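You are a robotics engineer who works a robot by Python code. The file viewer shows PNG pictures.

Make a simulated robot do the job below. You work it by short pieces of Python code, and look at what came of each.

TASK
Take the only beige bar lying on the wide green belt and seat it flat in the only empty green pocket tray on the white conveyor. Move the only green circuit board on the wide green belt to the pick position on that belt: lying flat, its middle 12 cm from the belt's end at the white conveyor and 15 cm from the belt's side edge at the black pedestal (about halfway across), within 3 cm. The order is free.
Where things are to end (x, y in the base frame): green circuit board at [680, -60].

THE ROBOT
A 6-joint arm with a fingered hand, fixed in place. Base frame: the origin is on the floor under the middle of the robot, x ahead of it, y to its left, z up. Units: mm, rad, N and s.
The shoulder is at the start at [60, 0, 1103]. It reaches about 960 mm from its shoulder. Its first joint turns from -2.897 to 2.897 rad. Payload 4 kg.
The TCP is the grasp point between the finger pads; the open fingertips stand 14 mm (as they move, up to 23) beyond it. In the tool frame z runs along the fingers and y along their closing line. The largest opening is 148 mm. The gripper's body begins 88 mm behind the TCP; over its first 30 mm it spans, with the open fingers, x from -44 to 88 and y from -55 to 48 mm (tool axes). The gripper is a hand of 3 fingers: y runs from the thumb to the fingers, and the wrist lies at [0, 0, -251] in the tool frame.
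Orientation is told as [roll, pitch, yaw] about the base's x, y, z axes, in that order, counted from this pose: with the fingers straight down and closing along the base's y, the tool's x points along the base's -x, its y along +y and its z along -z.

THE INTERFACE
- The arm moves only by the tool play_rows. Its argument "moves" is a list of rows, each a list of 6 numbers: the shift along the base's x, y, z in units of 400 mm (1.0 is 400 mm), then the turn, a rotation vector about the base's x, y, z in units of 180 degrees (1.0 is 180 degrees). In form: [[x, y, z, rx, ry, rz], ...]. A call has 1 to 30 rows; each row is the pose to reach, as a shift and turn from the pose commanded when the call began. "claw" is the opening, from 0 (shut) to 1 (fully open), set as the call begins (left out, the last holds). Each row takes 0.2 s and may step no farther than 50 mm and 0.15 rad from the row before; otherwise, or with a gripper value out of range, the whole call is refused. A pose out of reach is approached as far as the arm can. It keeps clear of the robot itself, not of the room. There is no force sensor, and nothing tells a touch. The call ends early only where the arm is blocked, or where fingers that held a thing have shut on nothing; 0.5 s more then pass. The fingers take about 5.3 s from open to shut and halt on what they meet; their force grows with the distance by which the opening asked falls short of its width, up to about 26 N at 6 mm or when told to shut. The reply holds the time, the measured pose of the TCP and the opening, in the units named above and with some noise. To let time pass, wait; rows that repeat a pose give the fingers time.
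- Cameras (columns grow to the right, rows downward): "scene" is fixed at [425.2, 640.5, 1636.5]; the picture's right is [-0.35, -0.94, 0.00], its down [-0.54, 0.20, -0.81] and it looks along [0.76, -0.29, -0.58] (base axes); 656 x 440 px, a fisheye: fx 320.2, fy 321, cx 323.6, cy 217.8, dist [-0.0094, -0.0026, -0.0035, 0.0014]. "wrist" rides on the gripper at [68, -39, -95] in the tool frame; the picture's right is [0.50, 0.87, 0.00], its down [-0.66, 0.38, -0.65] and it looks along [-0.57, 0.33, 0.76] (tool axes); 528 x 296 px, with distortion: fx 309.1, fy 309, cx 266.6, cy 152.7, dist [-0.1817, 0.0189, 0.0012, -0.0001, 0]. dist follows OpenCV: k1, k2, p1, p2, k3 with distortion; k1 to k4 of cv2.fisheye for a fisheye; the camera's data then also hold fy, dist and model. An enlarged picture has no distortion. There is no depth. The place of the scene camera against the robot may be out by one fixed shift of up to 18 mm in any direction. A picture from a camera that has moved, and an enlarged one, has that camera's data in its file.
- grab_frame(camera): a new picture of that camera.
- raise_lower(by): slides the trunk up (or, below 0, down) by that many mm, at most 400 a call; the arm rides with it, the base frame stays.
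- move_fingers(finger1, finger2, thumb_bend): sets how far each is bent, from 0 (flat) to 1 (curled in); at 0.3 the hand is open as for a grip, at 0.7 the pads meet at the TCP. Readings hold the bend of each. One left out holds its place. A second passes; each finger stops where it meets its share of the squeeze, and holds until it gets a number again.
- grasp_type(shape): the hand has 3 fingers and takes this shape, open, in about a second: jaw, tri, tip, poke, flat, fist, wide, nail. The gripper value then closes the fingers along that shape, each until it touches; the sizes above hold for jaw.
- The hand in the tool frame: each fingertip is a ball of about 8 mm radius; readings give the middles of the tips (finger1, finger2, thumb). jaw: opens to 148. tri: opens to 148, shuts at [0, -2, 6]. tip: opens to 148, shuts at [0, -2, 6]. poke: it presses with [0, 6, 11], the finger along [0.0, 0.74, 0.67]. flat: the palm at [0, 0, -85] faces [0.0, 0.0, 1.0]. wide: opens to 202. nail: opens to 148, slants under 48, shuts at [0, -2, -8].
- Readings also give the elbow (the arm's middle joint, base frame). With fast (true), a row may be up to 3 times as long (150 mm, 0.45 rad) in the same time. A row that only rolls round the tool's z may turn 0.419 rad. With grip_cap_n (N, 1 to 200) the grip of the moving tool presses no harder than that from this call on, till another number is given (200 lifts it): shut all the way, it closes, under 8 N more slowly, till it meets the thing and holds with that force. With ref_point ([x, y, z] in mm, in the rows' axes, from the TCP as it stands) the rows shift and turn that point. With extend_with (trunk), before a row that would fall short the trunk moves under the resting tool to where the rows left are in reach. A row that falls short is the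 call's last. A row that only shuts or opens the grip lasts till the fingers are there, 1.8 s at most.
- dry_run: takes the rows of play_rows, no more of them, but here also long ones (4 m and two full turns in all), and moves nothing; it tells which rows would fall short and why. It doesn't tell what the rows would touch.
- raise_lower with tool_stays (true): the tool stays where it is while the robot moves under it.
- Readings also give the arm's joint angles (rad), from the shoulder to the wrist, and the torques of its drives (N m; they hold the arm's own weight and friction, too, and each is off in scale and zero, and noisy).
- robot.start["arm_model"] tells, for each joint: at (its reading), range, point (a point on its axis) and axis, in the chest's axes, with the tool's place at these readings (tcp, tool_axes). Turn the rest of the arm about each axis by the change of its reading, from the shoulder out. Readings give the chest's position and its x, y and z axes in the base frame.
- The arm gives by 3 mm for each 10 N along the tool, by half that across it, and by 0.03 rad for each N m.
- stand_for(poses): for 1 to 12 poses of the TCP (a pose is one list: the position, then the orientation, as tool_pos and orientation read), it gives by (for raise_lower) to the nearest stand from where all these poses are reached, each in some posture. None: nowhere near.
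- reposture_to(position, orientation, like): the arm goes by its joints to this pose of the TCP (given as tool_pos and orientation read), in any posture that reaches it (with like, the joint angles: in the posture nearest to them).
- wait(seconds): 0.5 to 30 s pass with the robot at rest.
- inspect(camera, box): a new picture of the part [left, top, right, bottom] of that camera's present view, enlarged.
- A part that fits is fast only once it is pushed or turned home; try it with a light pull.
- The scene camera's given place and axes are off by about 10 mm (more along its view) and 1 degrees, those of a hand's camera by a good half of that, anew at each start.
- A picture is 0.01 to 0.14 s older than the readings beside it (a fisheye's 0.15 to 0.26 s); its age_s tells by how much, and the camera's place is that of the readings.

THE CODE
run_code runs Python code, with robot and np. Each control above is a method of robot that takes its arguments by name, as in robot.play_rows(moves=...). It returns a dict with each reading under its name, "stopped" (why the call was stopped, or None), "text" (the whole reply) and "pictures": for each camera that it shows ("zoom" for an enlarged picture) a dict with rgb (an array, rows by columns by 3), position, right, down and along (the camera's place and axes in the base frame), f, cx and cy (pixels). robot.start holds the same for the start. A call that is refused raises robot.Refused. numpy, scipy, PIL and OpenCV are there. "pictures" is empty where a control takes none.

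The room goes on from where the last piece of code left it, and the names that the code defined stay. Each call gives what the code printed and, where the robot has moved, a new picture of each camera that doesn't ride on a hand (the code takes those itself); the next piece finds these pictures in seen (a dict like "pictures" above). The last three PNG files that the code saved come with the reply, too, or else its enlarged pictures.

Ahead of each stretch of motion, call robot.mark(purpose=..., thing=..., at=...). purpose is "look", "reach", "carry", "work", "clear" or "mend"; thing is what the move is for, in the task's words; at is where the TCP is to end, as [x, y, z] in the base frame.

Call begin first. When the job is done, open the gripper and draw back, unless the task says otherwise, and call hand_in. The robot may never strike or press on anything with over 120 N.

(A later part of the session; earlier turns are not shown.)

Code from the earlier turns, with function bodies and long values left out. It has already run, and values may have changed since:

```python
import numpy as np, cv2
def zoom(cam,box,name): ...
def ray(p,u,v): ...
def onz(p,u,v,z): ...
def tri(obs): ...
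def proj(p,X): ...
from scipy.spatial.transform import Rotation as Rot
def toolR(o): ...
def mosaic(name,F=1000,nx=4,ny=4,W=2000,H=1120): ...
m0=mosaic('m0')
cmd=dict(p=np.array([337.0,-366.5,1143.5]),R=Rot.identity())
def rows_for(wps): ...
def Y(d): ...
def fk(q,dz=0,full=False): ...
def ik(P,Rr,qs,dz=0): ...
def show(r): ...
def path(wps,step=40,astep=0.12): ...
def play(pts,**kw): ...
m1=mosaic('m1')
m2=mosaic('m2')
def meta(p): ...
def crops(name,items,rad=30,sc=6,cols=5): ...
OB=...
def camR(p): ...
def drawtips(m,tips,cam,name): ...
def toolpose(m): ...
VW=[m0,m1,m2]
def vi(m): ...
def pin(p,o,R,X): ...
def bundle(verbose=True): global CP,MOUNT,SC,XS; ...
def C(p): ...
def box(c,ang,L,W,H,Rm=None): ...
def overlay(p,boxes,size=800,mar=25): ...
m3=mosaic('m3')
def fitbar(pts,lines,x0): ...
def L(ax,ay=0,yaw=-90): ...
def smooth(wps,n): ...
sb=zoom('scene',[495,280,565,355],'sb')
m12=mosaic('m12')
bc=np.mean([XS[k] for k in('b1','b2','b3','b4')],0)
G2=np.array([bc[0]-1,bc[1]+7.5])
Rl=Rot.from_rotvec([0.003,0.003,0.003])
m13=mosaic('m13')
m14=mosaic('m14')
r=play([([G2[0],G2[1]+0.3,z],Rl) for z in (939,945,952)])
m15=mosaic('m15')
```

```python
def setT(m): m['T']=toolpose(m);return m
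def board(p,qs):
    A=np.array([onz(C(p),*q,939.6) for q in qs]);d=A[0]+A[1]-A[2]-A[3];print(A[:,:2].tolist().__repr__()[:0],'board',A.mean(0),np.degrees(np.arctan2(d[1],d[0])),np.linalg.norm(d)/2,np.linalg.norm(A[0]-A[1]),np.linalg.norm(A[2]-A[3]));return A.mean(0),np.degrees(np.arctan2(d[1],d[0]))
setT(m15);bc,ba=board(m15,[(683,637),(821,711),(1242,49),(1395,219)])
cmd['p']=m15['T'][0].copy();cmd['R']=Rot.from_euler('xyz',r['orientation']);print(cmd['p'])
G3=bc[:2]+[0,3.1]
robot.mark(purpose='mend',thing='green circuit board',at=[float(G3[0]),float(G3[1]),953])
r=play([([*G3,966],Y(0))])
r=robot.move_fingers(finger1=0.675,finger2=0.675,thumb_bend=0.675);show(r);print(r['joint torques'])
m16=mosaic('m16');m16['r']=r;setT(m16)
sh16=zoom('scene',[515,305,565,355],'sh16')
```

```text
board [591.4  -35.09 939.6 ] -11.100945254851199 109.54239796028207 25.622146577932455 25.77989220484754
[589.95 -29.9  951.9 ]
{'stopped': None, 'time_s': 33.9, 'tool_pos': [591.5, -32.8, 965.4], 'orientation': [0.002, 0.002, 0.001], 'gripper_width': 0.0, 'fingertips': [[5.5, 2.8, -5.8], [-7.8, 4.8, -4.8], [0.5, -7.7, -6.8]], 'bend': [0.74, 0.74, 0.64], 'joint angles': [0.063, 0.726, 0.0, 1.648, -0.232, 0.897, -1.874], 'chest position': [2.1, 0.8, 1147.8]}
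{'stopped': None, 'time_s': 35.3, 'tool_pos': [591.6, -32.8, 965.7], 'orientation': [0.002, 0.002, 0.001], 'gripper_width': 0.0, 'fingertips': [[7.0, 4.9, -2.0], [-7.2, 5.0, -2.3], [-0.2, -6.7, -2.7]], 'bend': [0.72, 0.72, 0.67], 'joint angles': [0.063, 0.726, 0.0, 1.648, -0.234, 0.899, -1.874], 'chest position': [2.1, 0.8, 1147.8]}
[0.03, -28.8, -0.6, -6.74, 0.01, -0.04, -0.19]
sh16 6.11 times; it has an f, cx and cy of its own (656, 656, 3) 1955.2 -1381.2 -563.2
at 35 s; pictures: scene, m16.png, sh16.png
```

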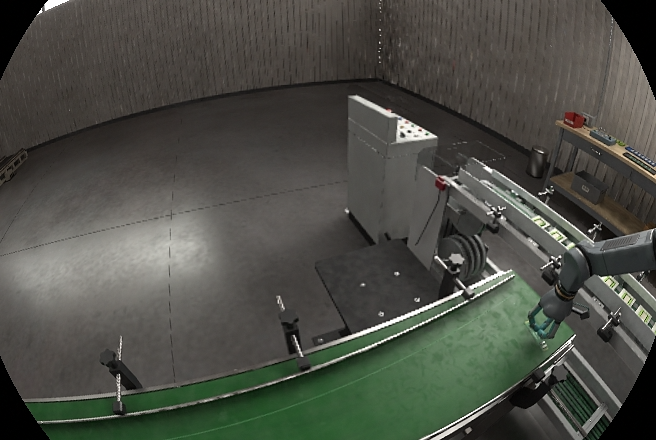

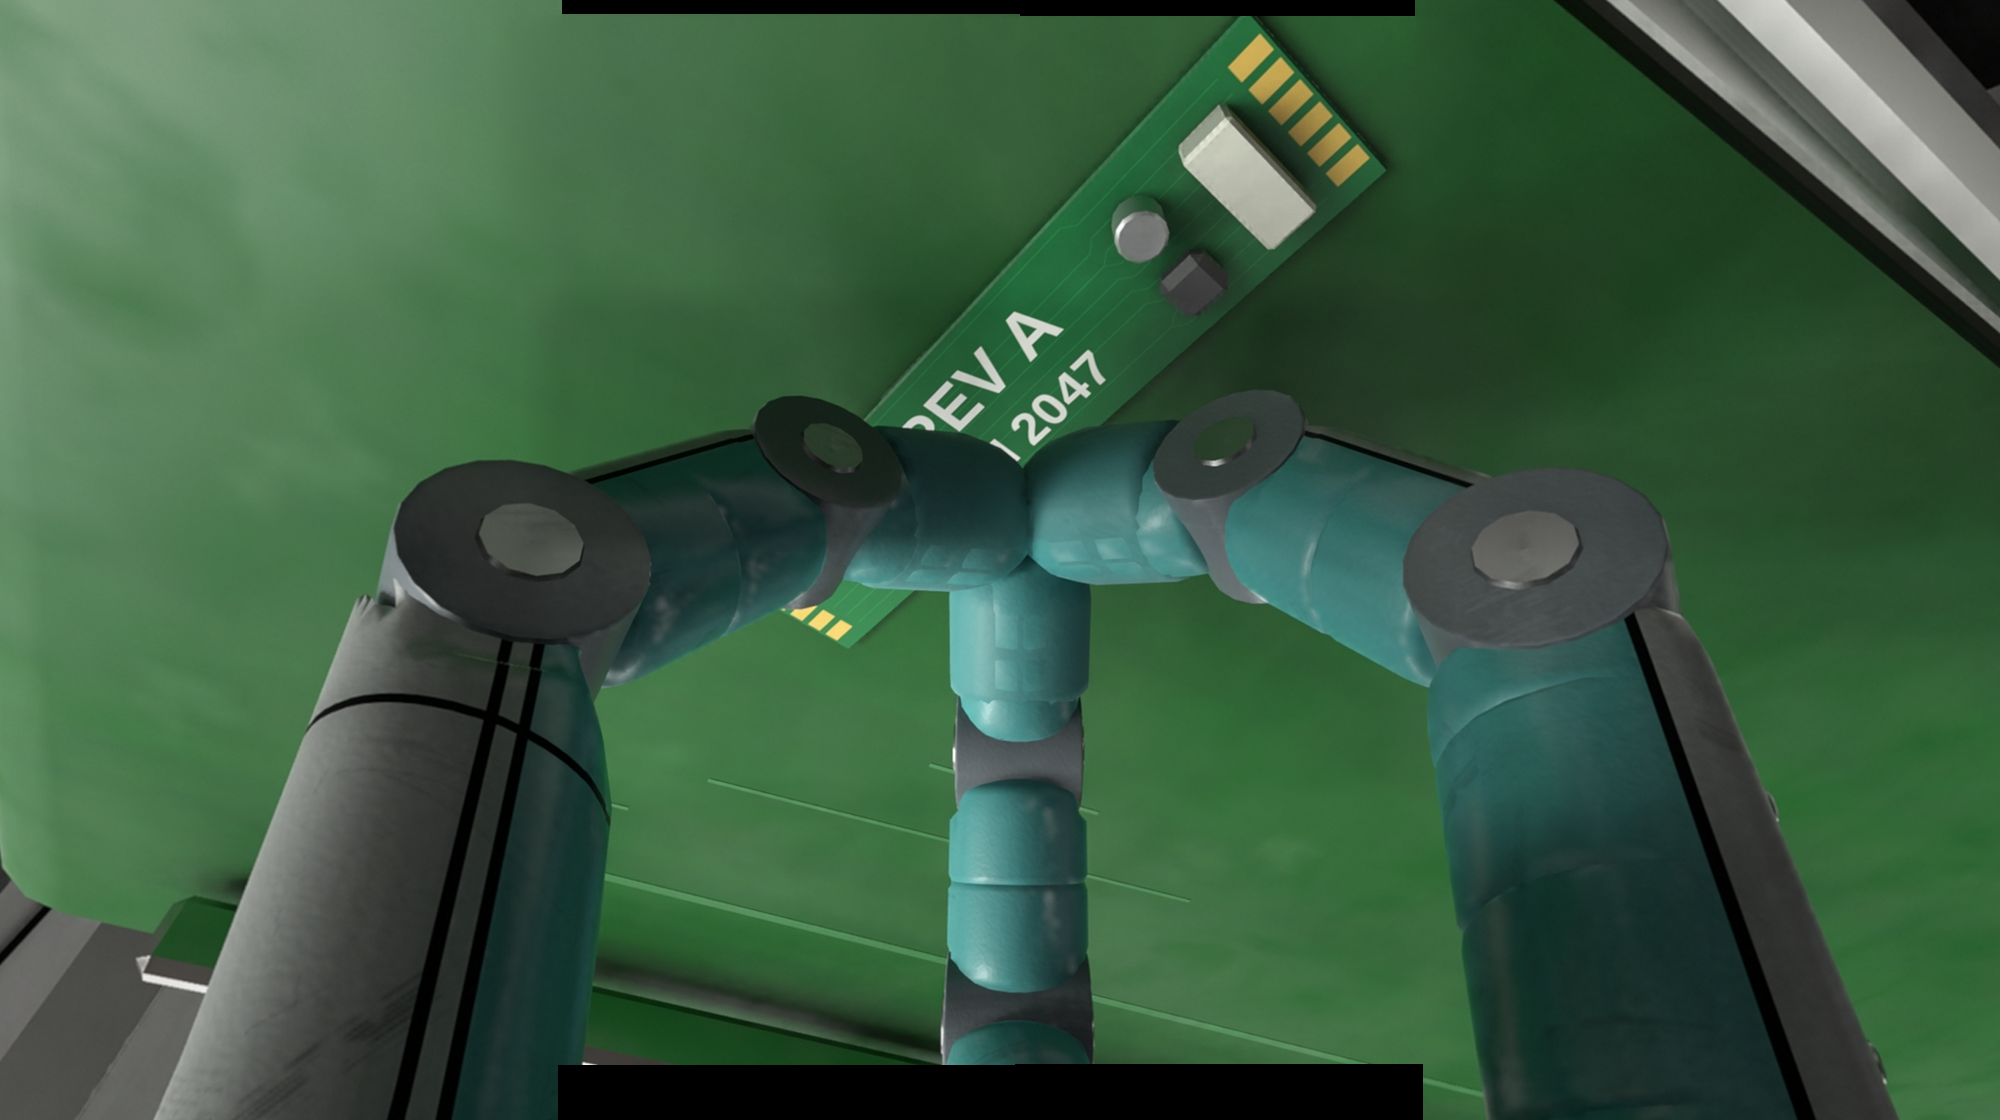

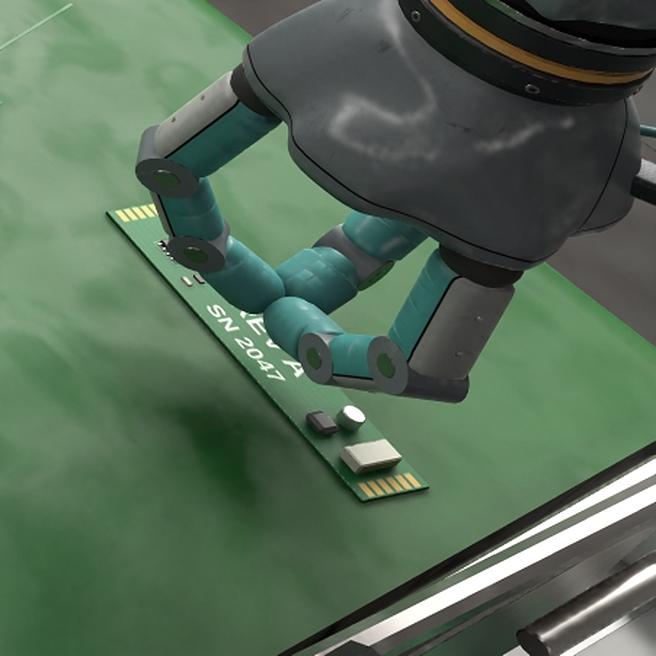

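```python
G3=bc[:2]+[0,1.6]
robot.mark(purpose='mend',thing='green circuit board',at=[float(G3[0]),float(G3[1]),946])
r=play([([*G3,960],Y(0)),([*G3,955],Y(0))]);print(r['joint torques'])
zt=np.mean([t[2] for t in r['fingertips']]);zc=939.6+9.0+zt;print(zc)
r=play([([*G3,min(954,zc+2)],Y(0)),([*G3,zc-0.5],Y(0)),([*G3,zc-2],Y(0))]);print(r['joint torques'])
sh17=zoom('scene',[515,305,565,355],'sh17')
```

```text
{'stopped': None, 'time_s': 36.4, 'tool_pos': [589.9, -32.8, 956.5], 'orientation': [0.002, 0.002, 0.003], 'gripper_width': 0.0, 'fingertips': [[8.0, 5.0, 2.7], [-8.3, 4.9, 1.4], [-0.3, -8.2, 1.8]], 'bend': [0.71, 0.71, 0.67], 'joint angles': [0.065, 0.744, 0.0, 1.653, -0.225, 0.873, -1.869], 'chest position': [2.1, 0.8, 1147.8]}
[0.14, -28.91, -0.64, -6.04, -0.03, -0.07, -0.12]
950.5666666666667
{'stopped': None, 'time_s': 37.7, 'tool_pos': [591.1, -35.8, 955.5], 'orientation': [-0.001, -0.001, 0.001], 'gripper_width': 4.6, 'fingertips': [[9.5, 5.9, 3.6], [-10.3, 6.2, 3.9], [-0.1, -10.9, 3.4]], 'bend': [0.69, 0.69, 0.67], 'joint angles': [0.065, 0.745, 0.0, 1.655, -0.23, 0.864, -1.861], 'chest position': [-0.8, 0.1, 1146.8]}
[-1.09, -19.02, -0.16, -1.63, 0.33, 0.09, -0.06]
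sh17 6.11 times; it has an f, cx and cy of its own (656, 656, 3) 1955.2 -1381.2 -563.2
at 38 s; pictures: scene, sh17.png
```

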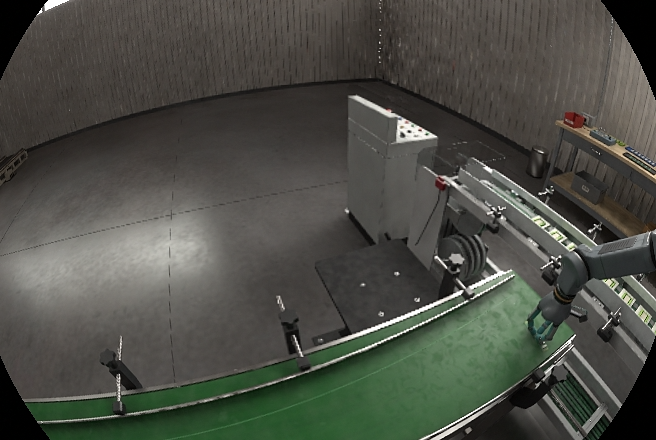

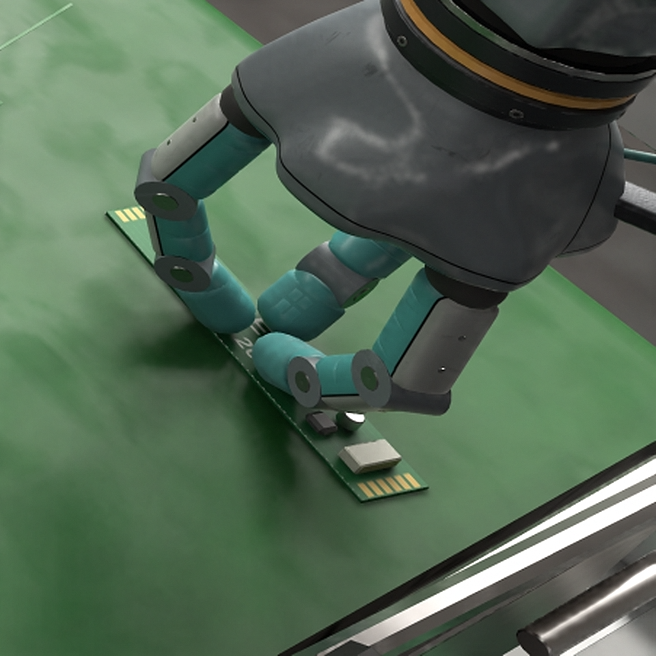

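```python
D=np.array([680,-60])-bc[:2]
robot.mark(purpose='work',thing='green circuit board',at=[float(G3[0]+D[0]),float(G3[1]+D[1]),956])
zs=955.0
def slide(k): return ([*(G3+D*k),zs],Y(-ba*k))
r=play([slide(k) for k in (0,0.04,0.11,0.19,0.27,0.32)]);print(r['joint torques'])
m18=mosaic('m18');m18['r']=r;setT(m18)
sh18=zoom('scene',[505,298,560,353],'sh18')
```

```text
{'stopped': None, 'time_s': 39.4, 'tool_pos': [619.2, -40.7, 958.1], 'orientation': [-0.001, 0.002, 0.061], 'gripper_width': 8.4, 'fingertips': [[12.8, 7.3, 7.0], [-11.0, 7.0, 5.9], [0.3, -12.2, 5.3]], 'bend': [0.66, 0.67, 0.67], 'joint angles': [0.073, 0.798, 0.0, 1.527, -0.255, 0.953, -1.958], 'chest position': [1.0, 1.1, 1147.3]}
[0.49, -27.74, -0.43, -6.82, -0.01, -0.33, -0.18]
sh18 5.86 times; it has an f, cx and cy of its own (656, 656, 3) 1877.7 -1230.8 -481.7
at 39 s; pictures: scene, m18.png, sh18.png
```

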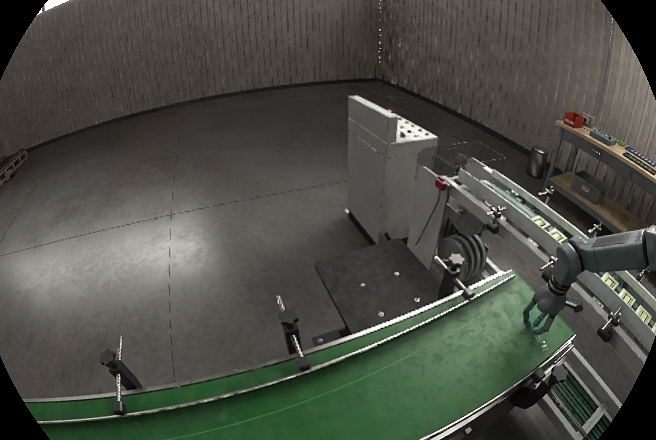

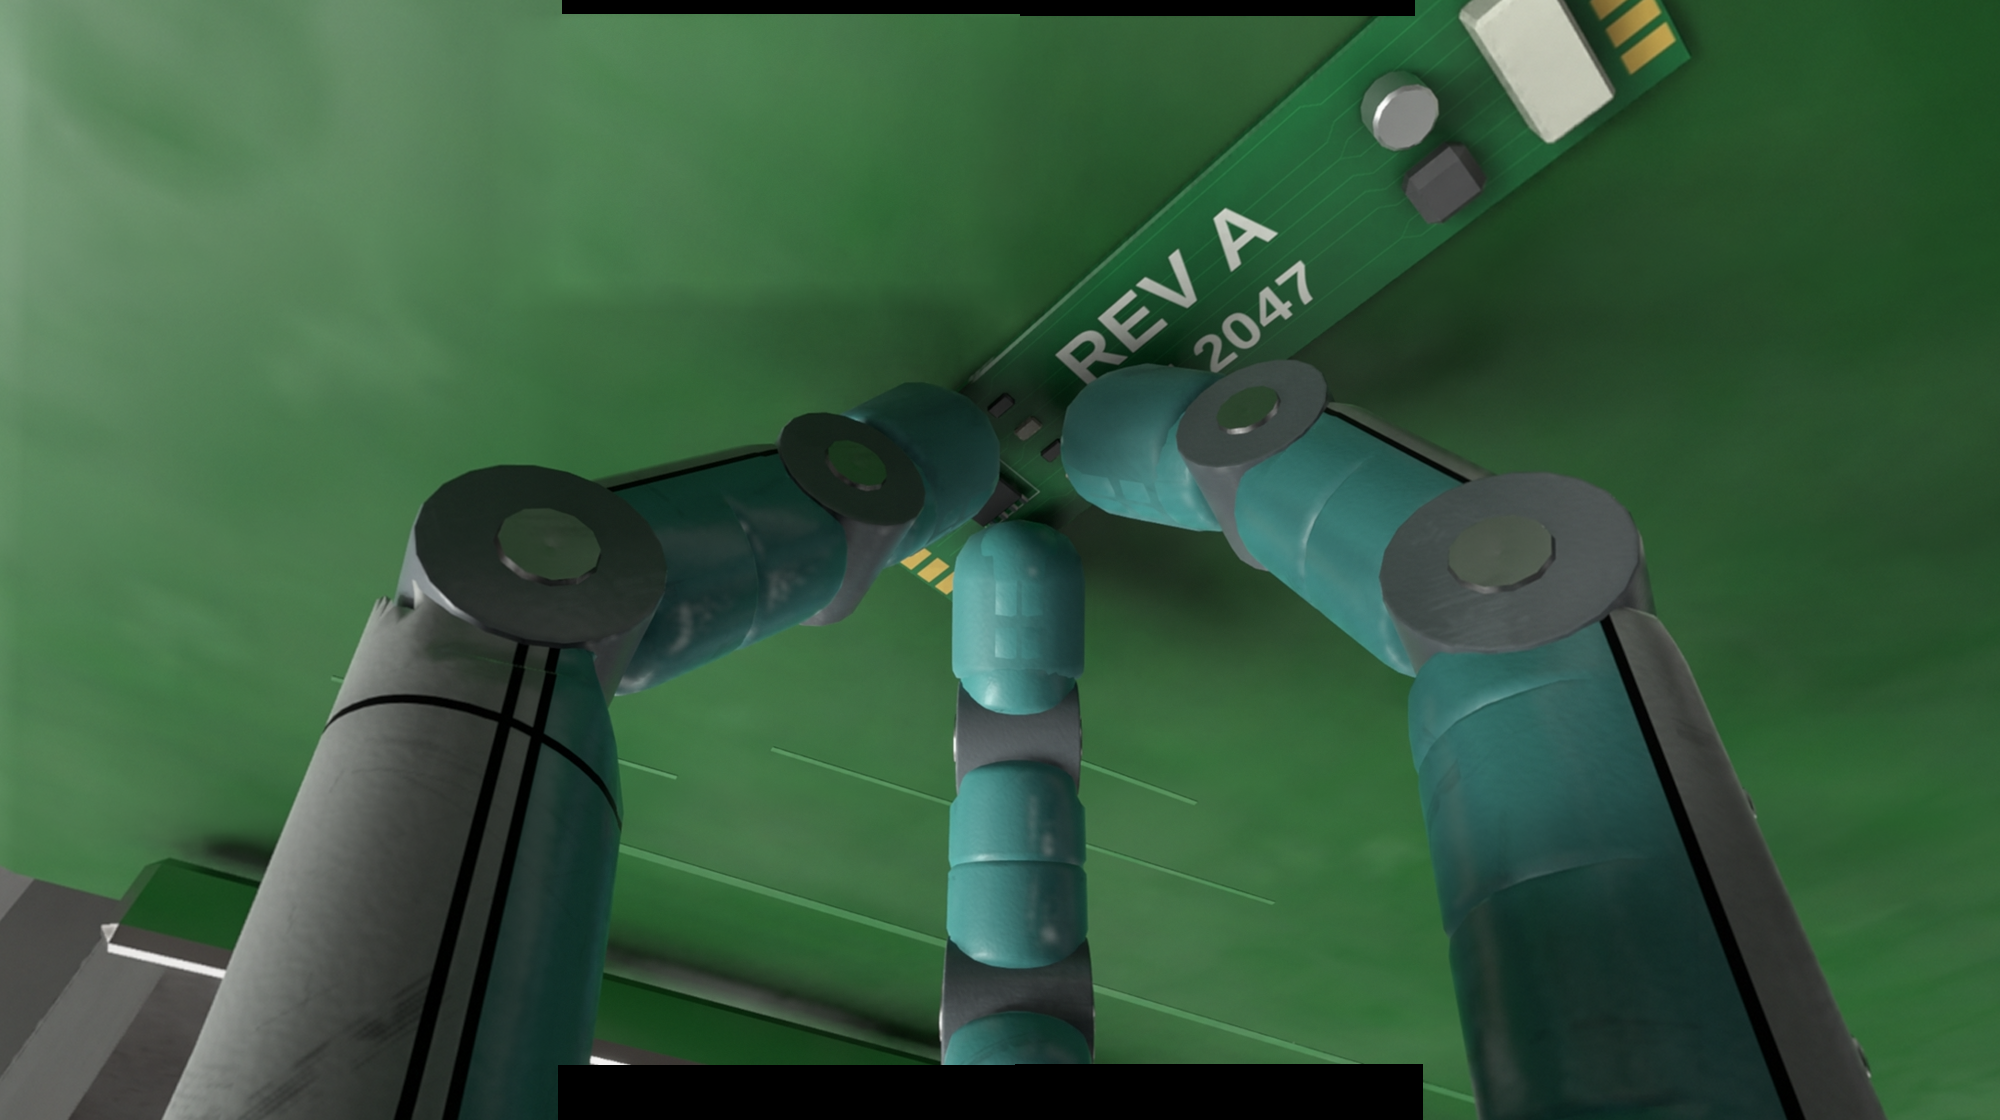

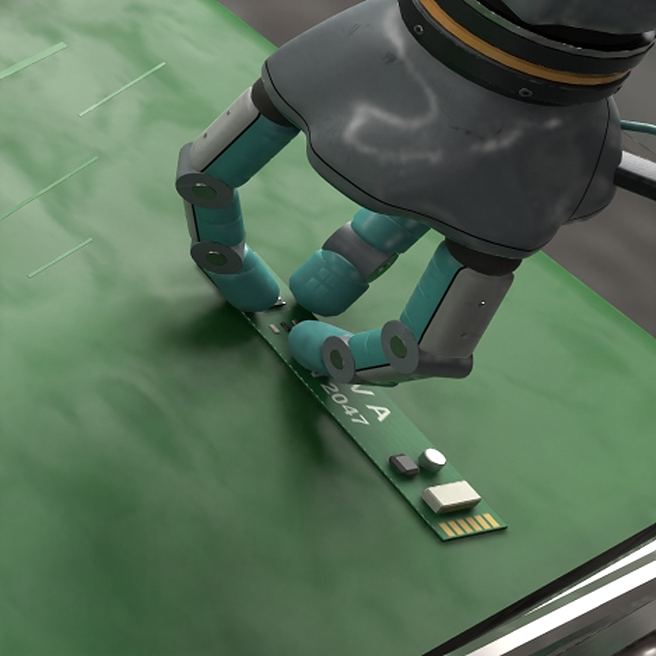

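```python
print(onz(C(sh18),508,528,939.6),onz(C(sh18),442,541,939.6),onz(C(m18),1690,57,939.6),onz(C(m15),1395,219,939.6),onz(C(m15),1242,49,939.6))
sr=zoom('scene',[520,322,582,384],'sr')
crops('c',[(m0,1400,760),(m1,1380,690),(m12,1800,160)],rad=200,sc=2,cols=3)
```

```text
[533.8  -36.07 939.6 ] [539.14 -10.27 939.6 ] [539.98 -10.42 939.6 ] [540.15 -11.9  939.6 ] [535.16 -37.19 939.6 ]
sr 4.18 times; it has an f, cx and cy of its own (656, 656, 3) 1337.3 -991.3 -462.9
at 39 s; pictures: sr.png
```

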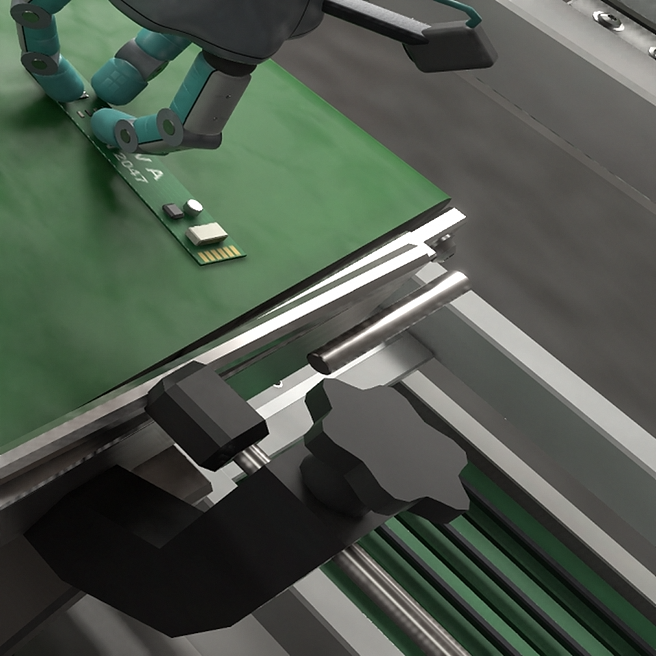

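View /workdir/runs/start0/c.png

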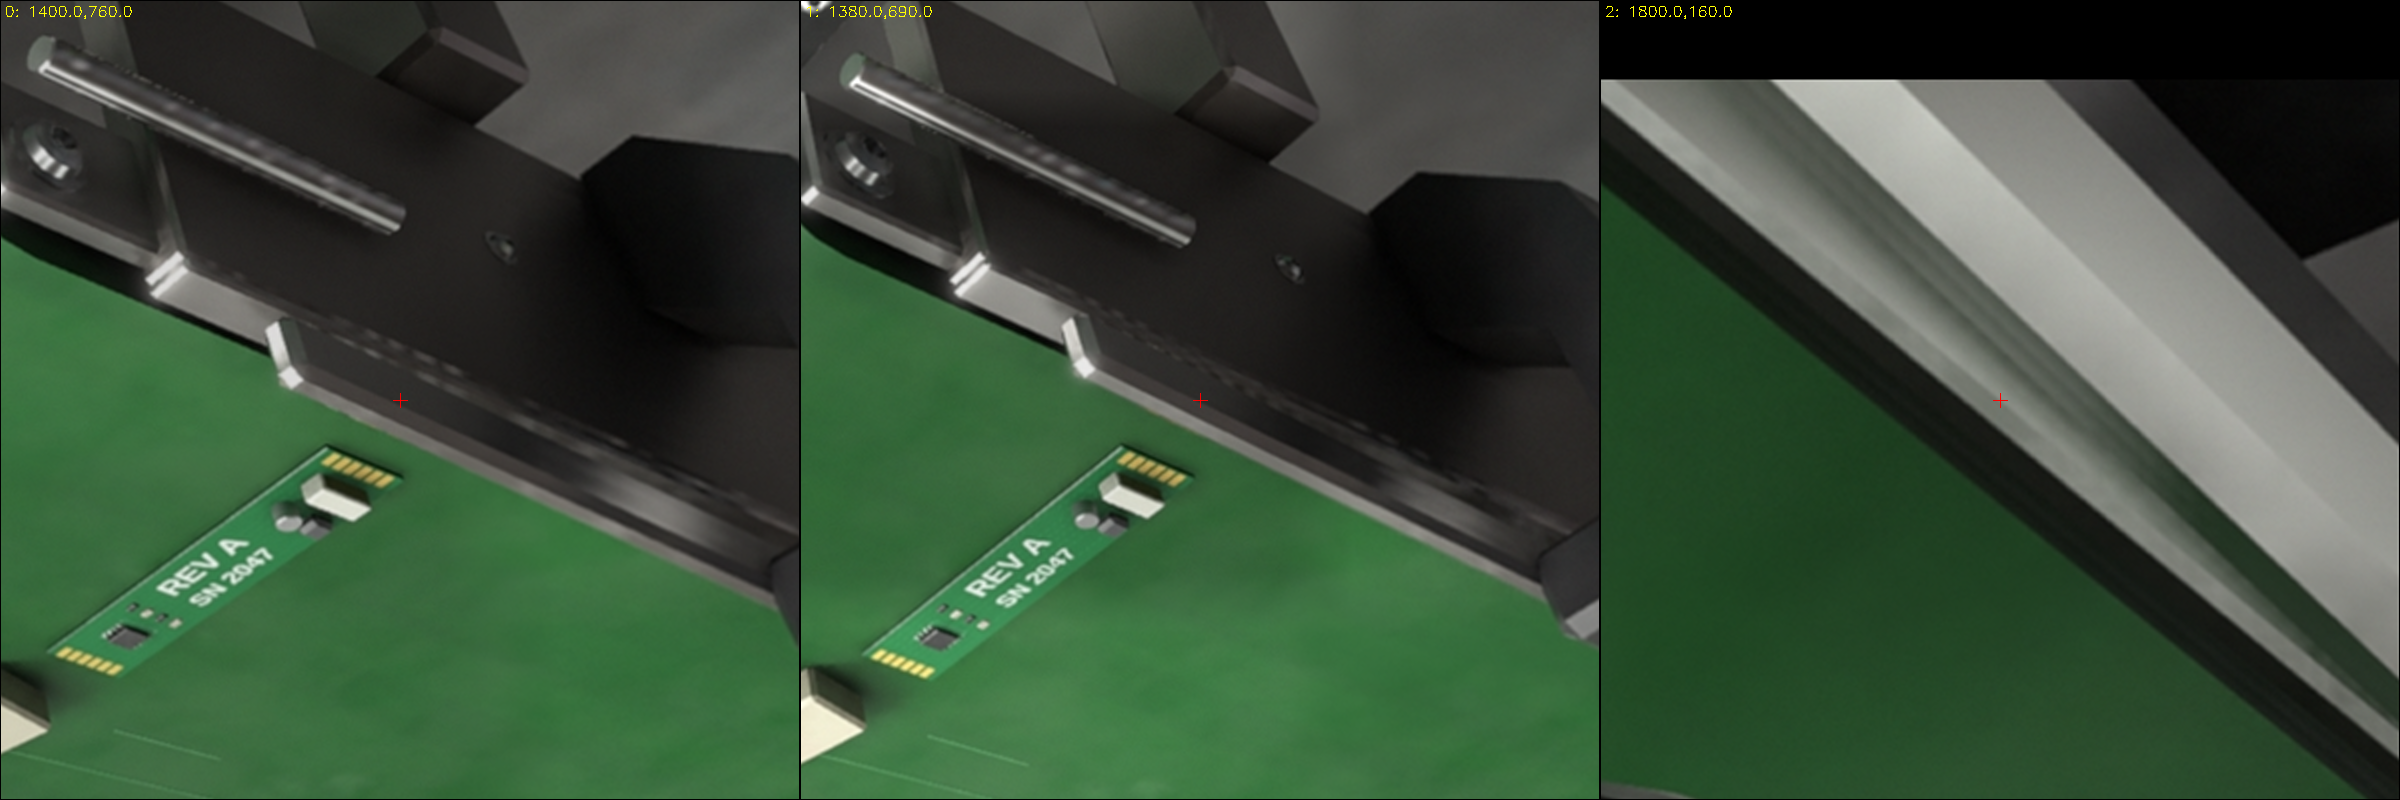

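```python
print('belt edge',onz(C(sr),450,199,938.3),onz(C(sr),130,378,938.3),onz(C(m12),1537,0,938.3),onz(C(m12),1999,372,938.3))
print('rail end',tri([(C(m0),1340,752),(C(m1),1320,679),(C(sr),421,243)]))
print('clamp',tri([(C(m0),1622,893),(C(m1),1584,816),(C(sr),190,361)]))
for z in (955,960,965): print(z,onz(C(sr),418,243,z),onz(C(sr),190,356,z),onz(C(sr),0,452,z),onz(C(m0),1345,757,z),onz(C(m0),1585,866,z))
print('belt end/far edge',onz(C(sb),300,140,938.3),onz(C(sb),600,378,938.3),onz(C(m2),860,230,938.3),onz(C(m3),450,655,938.3),onz(C(m18),50,880,938.3))
```

```text
belt edge [ 515.81 -162.06  938.3 ] [516.63  70.27 938.3 ] [517.08  -8.06 938.3 ] [517.13  88.31 938.3 ]
rail end (array([505.21, -99.2 , 960.03]), [0.9, 0.9, 0.5])
clamp (array([504.76,  73.82, 978.26]), [1.3, 1.2, 2.3])
955 [ 505.84 -103.21  955.  ] [511.08  49.96 955.  ] [514.48 165.01 955.  ] [510.96 -90.47 955.  ] [516.37  77.26 955.  ]
960 [505.28 -97.66 960.  ] [510.48  54.37 960.  ] [513.87 168.56 960.  ] [506.7  -96.07 960.  ] [512.02  68.69 960.  ]
965 [504.73 -92.11 965.  ] [509.89  58.78 965.  ] [513.25 172.12 965.  ] [ 502.45 -101.67  965.  ] [507.67  60.12 965.  ]
belt end/far edge [ 711.34 -167.24  938.3 ] [ 560.4  -162.46  938.3 ] [ 627.71 -181.28  938.3 ] [ 825.99 -147.65  938.3 ] [ 826.05 -148.57  938.3 ]
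at 39 s; pictures: none, as the robot has not moved
```

```python
bc=np.array([591.0,-33.8,939.6]);ba=-11.2
ax=Y(ba).apply([1,0,0])[:2];G4=bc[:2]+ax*(-55-12+76)
robot.mark(purpose='mend',thing='green circuit board',at=[float(G4[0]),float(G4[1]),953])
pts=[([618,-41,966],Y(5)),([609,-38,974],Y(12)),([*G4,975],Y(ba+30))]
r=play(pts,grip_cap_n=12)
r=robot.move_fingers(finger1=0.333,finger2=0.595,thumb_bend=0.595);show(r)
m19=mosaic('m19');m19['r']=r;setT(m19)
sh19=zoom('scene',[510,295,575,360],'sh19')
```

```text
{'stopped': None, 'time_s': 40.5, 'tool_pos': [598.4, -36.0, 975.7], 'orientation': [-0.004, 0.001, 0.326], 'gripper_width': 9.0, 'fingertips': [[12.8, 7.3, 7.0], [-11.0, 7.0, 5.9], [0.3, -12.2, 5.3]], 'bend': [0.66, 0.67, 0.67], 'joint angles': [0.066, 0.726, 0.0, 1.607, -0.253, 0.941, -2.21], 'chest position': [1.2, 1.0, 1147.3]}
{'stopped': None, 'time_s': 41.9, 'tool_pos': [598.2, -36.0, 975.7], 'orientation': [-0.002, 0.003, 0.326], 'gripper_width': 52.3, 'fingertips': [[41.8, 23.7, 12.6], [-25.1, 14.4, 6.0], [-0.8, -28.7, 6.7]], 'bend': [0.47, 0.59, 0.59], 'joint angles': [0.066, 0.726, 0.0, 1.607, -0.253, 0.942, -2.21], 'chest position': [1.2, 1.1, 1147.3]}
sh19 4.59 times; it has an f, cx and cy of its own (656, 656, 3) 1469.8 -995.6 -343.6
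at 42 s; pictures: scene, m19.png, sh19.png
```

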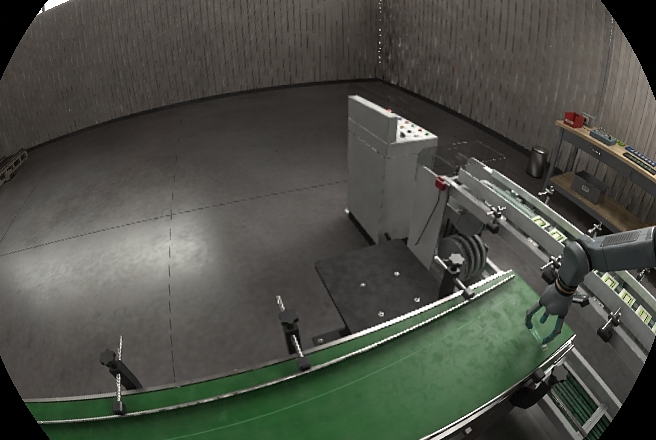

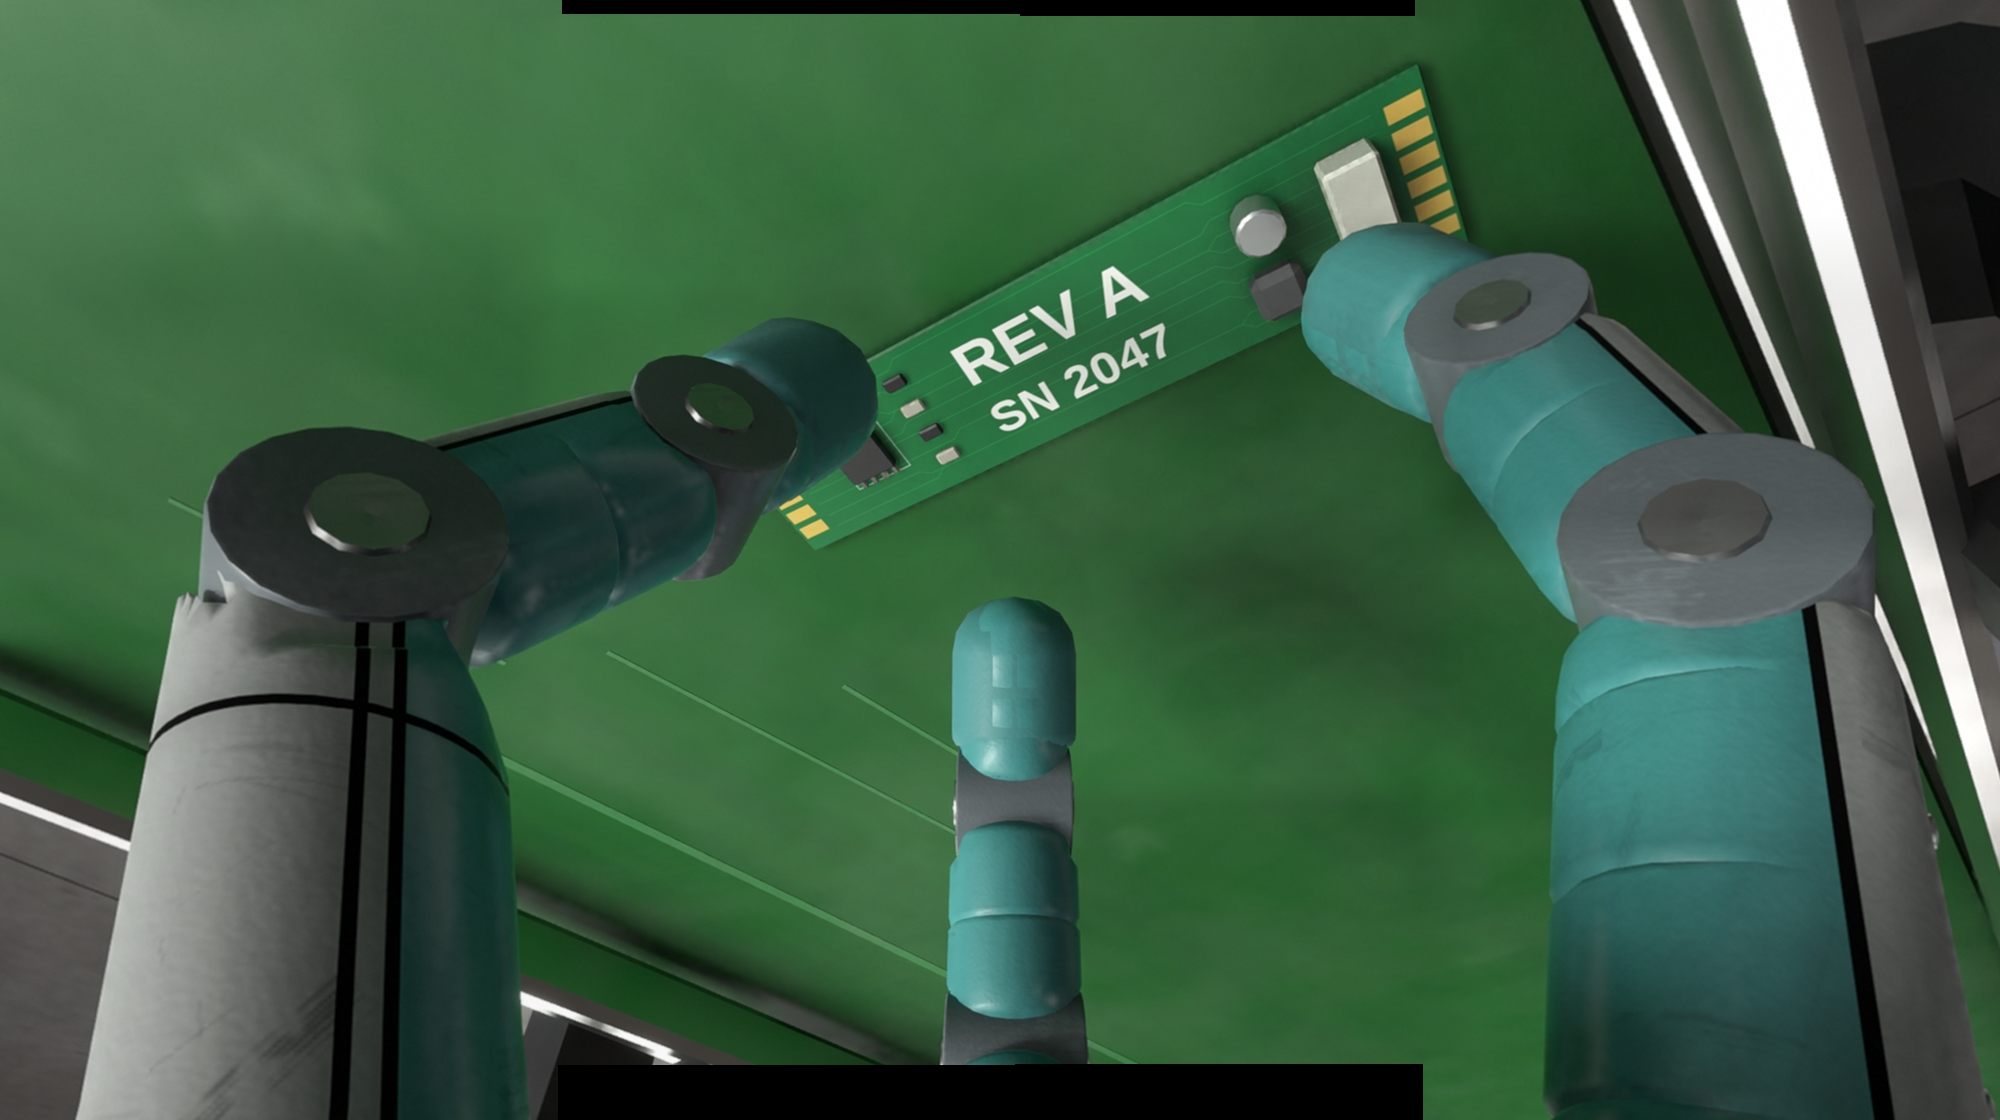

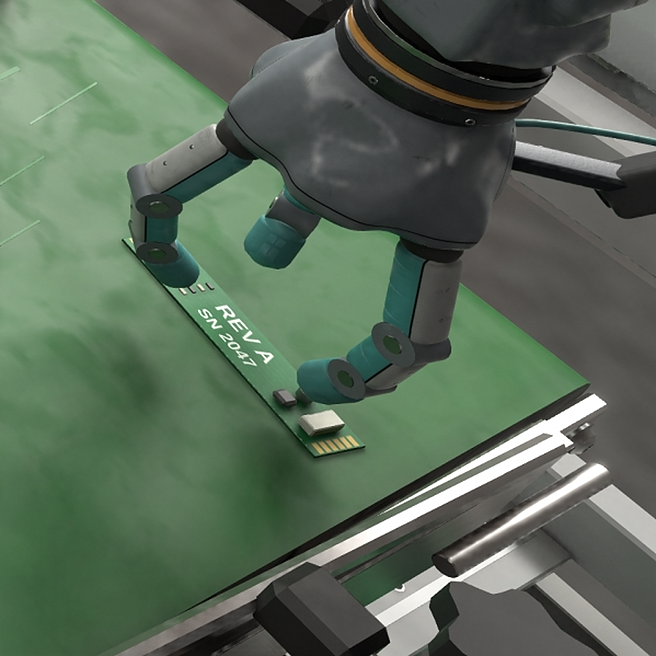

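```python
r=robot.wait(seconds=1.5);show(r);print(r['joint torques'])
a,b=onz(C(m19),1417,65,939.6),onz(C(m19),816,550,939.6);bc=(a+b)/2;d=b-a;ba=np.degrees(np.arctan2(d[1],d[0])-np.arctan2(25.5,109.8));print(bc,ba)
T=m19['T']
for t in r['fingertips']:
    P=T[0]+T[1]@np.array(t);print(P,Y(-ba).apply(P-bc))
sh20=zoom('scene',[510,295,575,360],'sh20')
```

```text
{'stopped': None, 'time_s': 43.4, 'tool_pos': [598.2, -36.0, 975.7], 'orientation': [-0.002, 0.003, 0.326], 'gripper_width': 79.1, 'fingertips': [[66.0, 37.9, 6.0], [-25.1, 14.4, 6.0], [-0.8, -28.7, 6.7]], 'bend': [0.33, 0.59, 0.59], 'joint angles': [0.066, 0.726, 0.0, 1.607, -0.253, 0.942, -2.21], 'chest position': [1.2, 1.1, 1147.3]}
[0.2, -28.72, -0.65, -6.65, 0.0, -0.02, -0.1]
[590.72 -35.16 939.6 ] -10.983076448417043
[523.97 -21.46 970.14] [-68.13   0.73  30.54]
[617.8  -14.5  969.91] [22.65 25.44 30.31]
[608.6  -63.12 969.41] [ 22.88 -24.04  29.81]
sh20 4.59 times; it has an f, cx and cy of its own (656, 656, 3) 1469.8 -995.6 -343.6
at 43 s; pictures: scene, sh20.png
```

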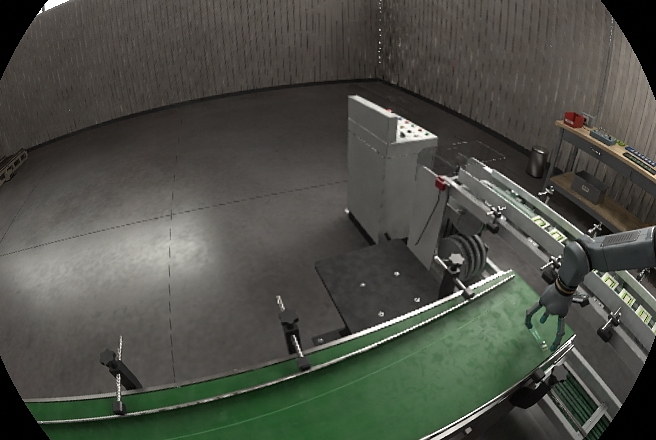

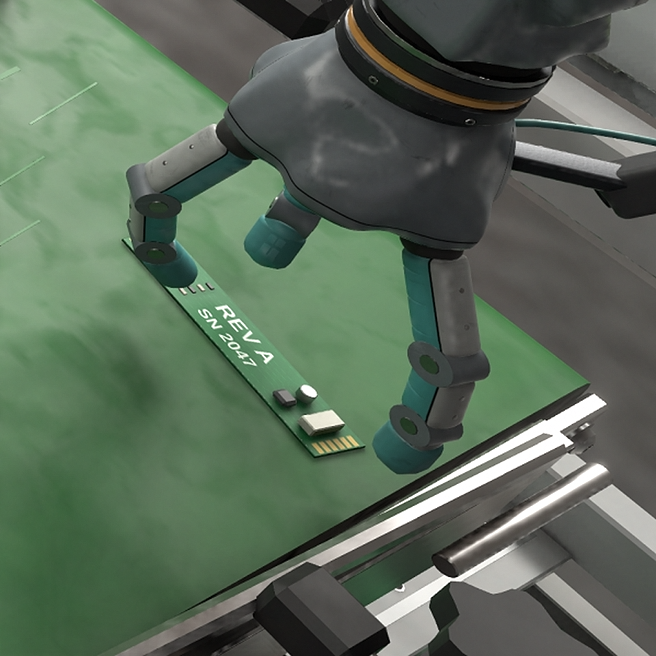

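```python
G4=G4+[0,-0.7];END=np.array([680-55-7.5+76,-60.0]);y0=ba+30
r=play([([*G4,z],Y(y0)) for z in (967,959,955,953)]);print(r['joint torques'])
if r['stopped'] is None and r['tool_pos'][2]<956.3:
    robot.mark(purpose='work',thing='green circuit board',at=[float(END[0]),float(END[1]),953])
    def push(k): return ([*(G4+(END-G4)*k),953.0],Y(y0+(30-y0)*k*k))
    r=play([push(k) for k in (.04,.09,.16,.24,.31,.35)]);print(r['joint torques'])
m21=mosaic('m21');m21['r']=r;setT(m21)
sh21=zoom('scene',[500,290,565,355],'sh21')
```

```text
{'stopped': None, 'time_s': 44.5, 'tool_pos': [601.0, -35.6, 954.9], 'orientation': [-0.003, 0.004, 0.335], 'gripper_width': 79.1, 'fingertips': [[66.0, 37.9, 6.0], [-24.3, 14.0, 6.0], [-0.8, -28.7, 6.7]], 'bend': [0.33, 0.59, 0.59], 'joint angles': [0.066, 0.763, 0.0, 1.616, -0.237, 0.89, -2.204], 'chest position': [1.1, 1.1, 1147.3]}
[0.4, -28.36, -0.25, -4.89, 0.02, -0.13, -0.12]
{'stopped': None, 'time_s': 46.4, 'tool_pos': [632.2, -43.6, 954.8], 'orientation': [0.001, -0.001, 0.356], 'gripper_width': 79.2, 'fingertips': [[66.1, 39.0, 5.2], [-23.0, 16.9, 5.5], [-0.3, -28.5, 6.0]], 'bend': [0.33, 0.59, 0.59], 'joint angles': [0.077, 0.831, 0.0, 1.463, -0.262, 0.99, -2.269], 'chest position': [1.2, 1.1, 1147.3]}
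[0.62, -27.9, -0.25, -4.46, -0.05, 0.23, -0.24]
sh21 4.97 times; it has an f, cx and cy of its own (656, 656, 3) 1590.8 -1001.6 -346.3
at 46 s; pictures: scene, m21.png, sh21.png
```

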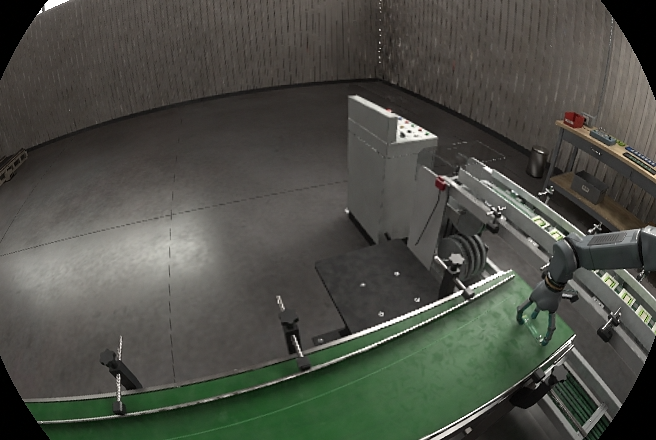

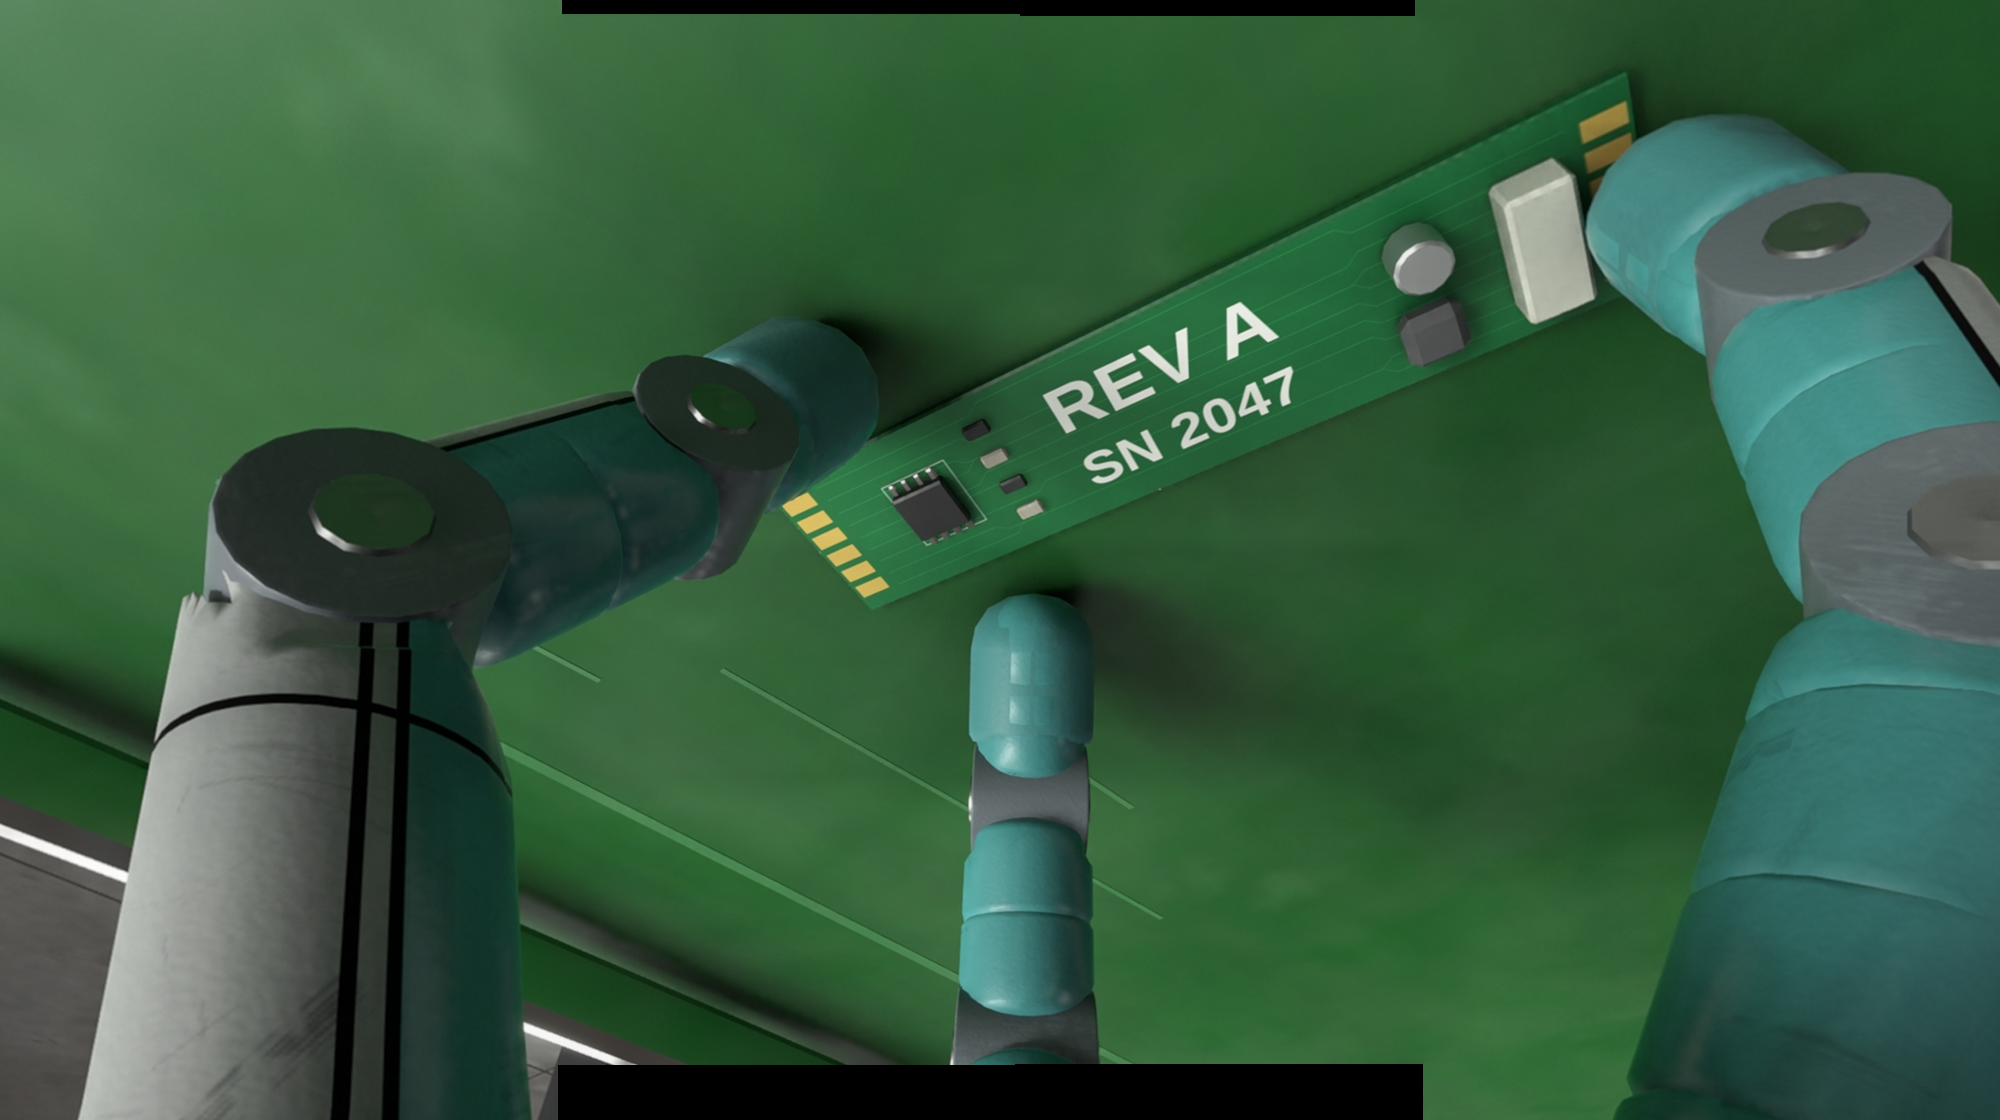

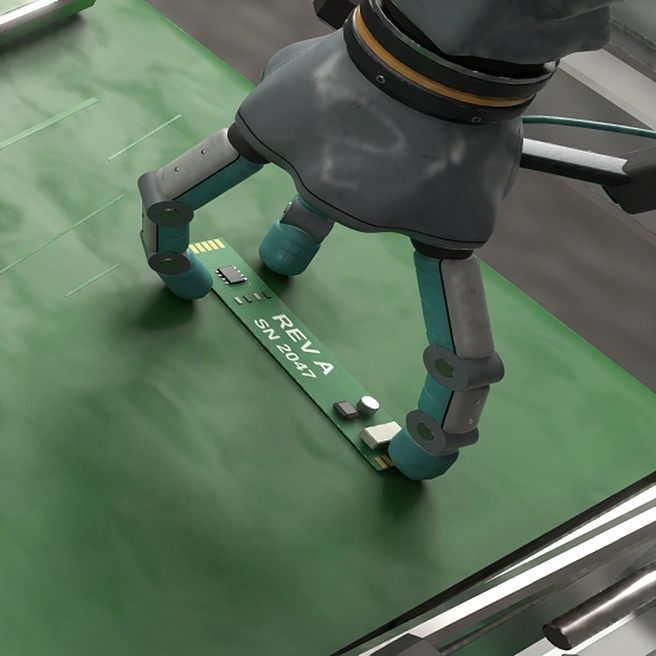

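```python
a,b=onz(C(m21),1627,72,939.6),onz(C(m21),873,610,939.6);bc=(a+b)/2;d=b-a;ba=np.degrees(np.arctan2(d[1],d[0])-np.arctan2(25.5,109.8));print(bc,ba,np.linalg.norm(d))
T=m21['T']
for t in r['fingertips']:
    P=T[0]+T[1]@np.array(t);print(P,Y(-ba).apply(P-bc))
yn=cmd['R'].as_euler('xyz',degrees=True)[2];ye=24.
off=Y(ye-yn).apply(cmd['p']-bc)[:2];END=np.array([680,-60])+off;S=cmd['p'][:2].copy();print(END)
assert bc[0]>605
robot.mark(purpose='work',thing='green circuit board',at=[float(END[0]),float(END[1]),953])
r=play([([*(S+(END-S)*k),953.0],Y(yn+(ye-yn)*k)) for k in (.06,.16,.28,.40,.52,.64,.76,.87,.95,1)]);print(r['joint torques'])
m22=mosaic('m22');m22['r']=r;setT(m22)
sh22=zoom('scene',[490,275,555,340],'sh22')
```

```text
[611.14 -39.24 939.6 ] -9.95813423022789 112.63379874267112
[557.1  -30.34 949.2 ] [-54.76  -0.58   9.6 ]
[648.32 -19.99 948.96] [33.29 25.39  9.36]
[642.87 -70.45 948.37] [ 36.65 -25.25   8.77]
[701.77 -63.95]
{'stopped': None, 'time_s': 49.2, 'tool_pos': [700.6, -63.7, 955.2], 'orientation': [0.004, 0.003, 0.418], 'gripper_width': 78.9, 'fingertips': [[67.0, 39.0, 5.8], [-21.8, 11.5, 5.8], [-0.3, -28.5, 6.0]], 'bend': [0.33, 0.61, 0.59], 'joint angles': [0.099, 1.016, 0.0, 1.052, -0.351, 1.267, -2.442], 'chest position': [1.1, 1.1, 1147.3]}
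[1.08, -31.7, -0.46, -6.8, -0.17, -0.47, -0.03]
sh22 5.48 times; it has an f, cx and cy of its own (656, 656, 3) 1754.3 -1019.8 -288.2
at 49 s; pictures: scene, m22.png, sh22.png
```

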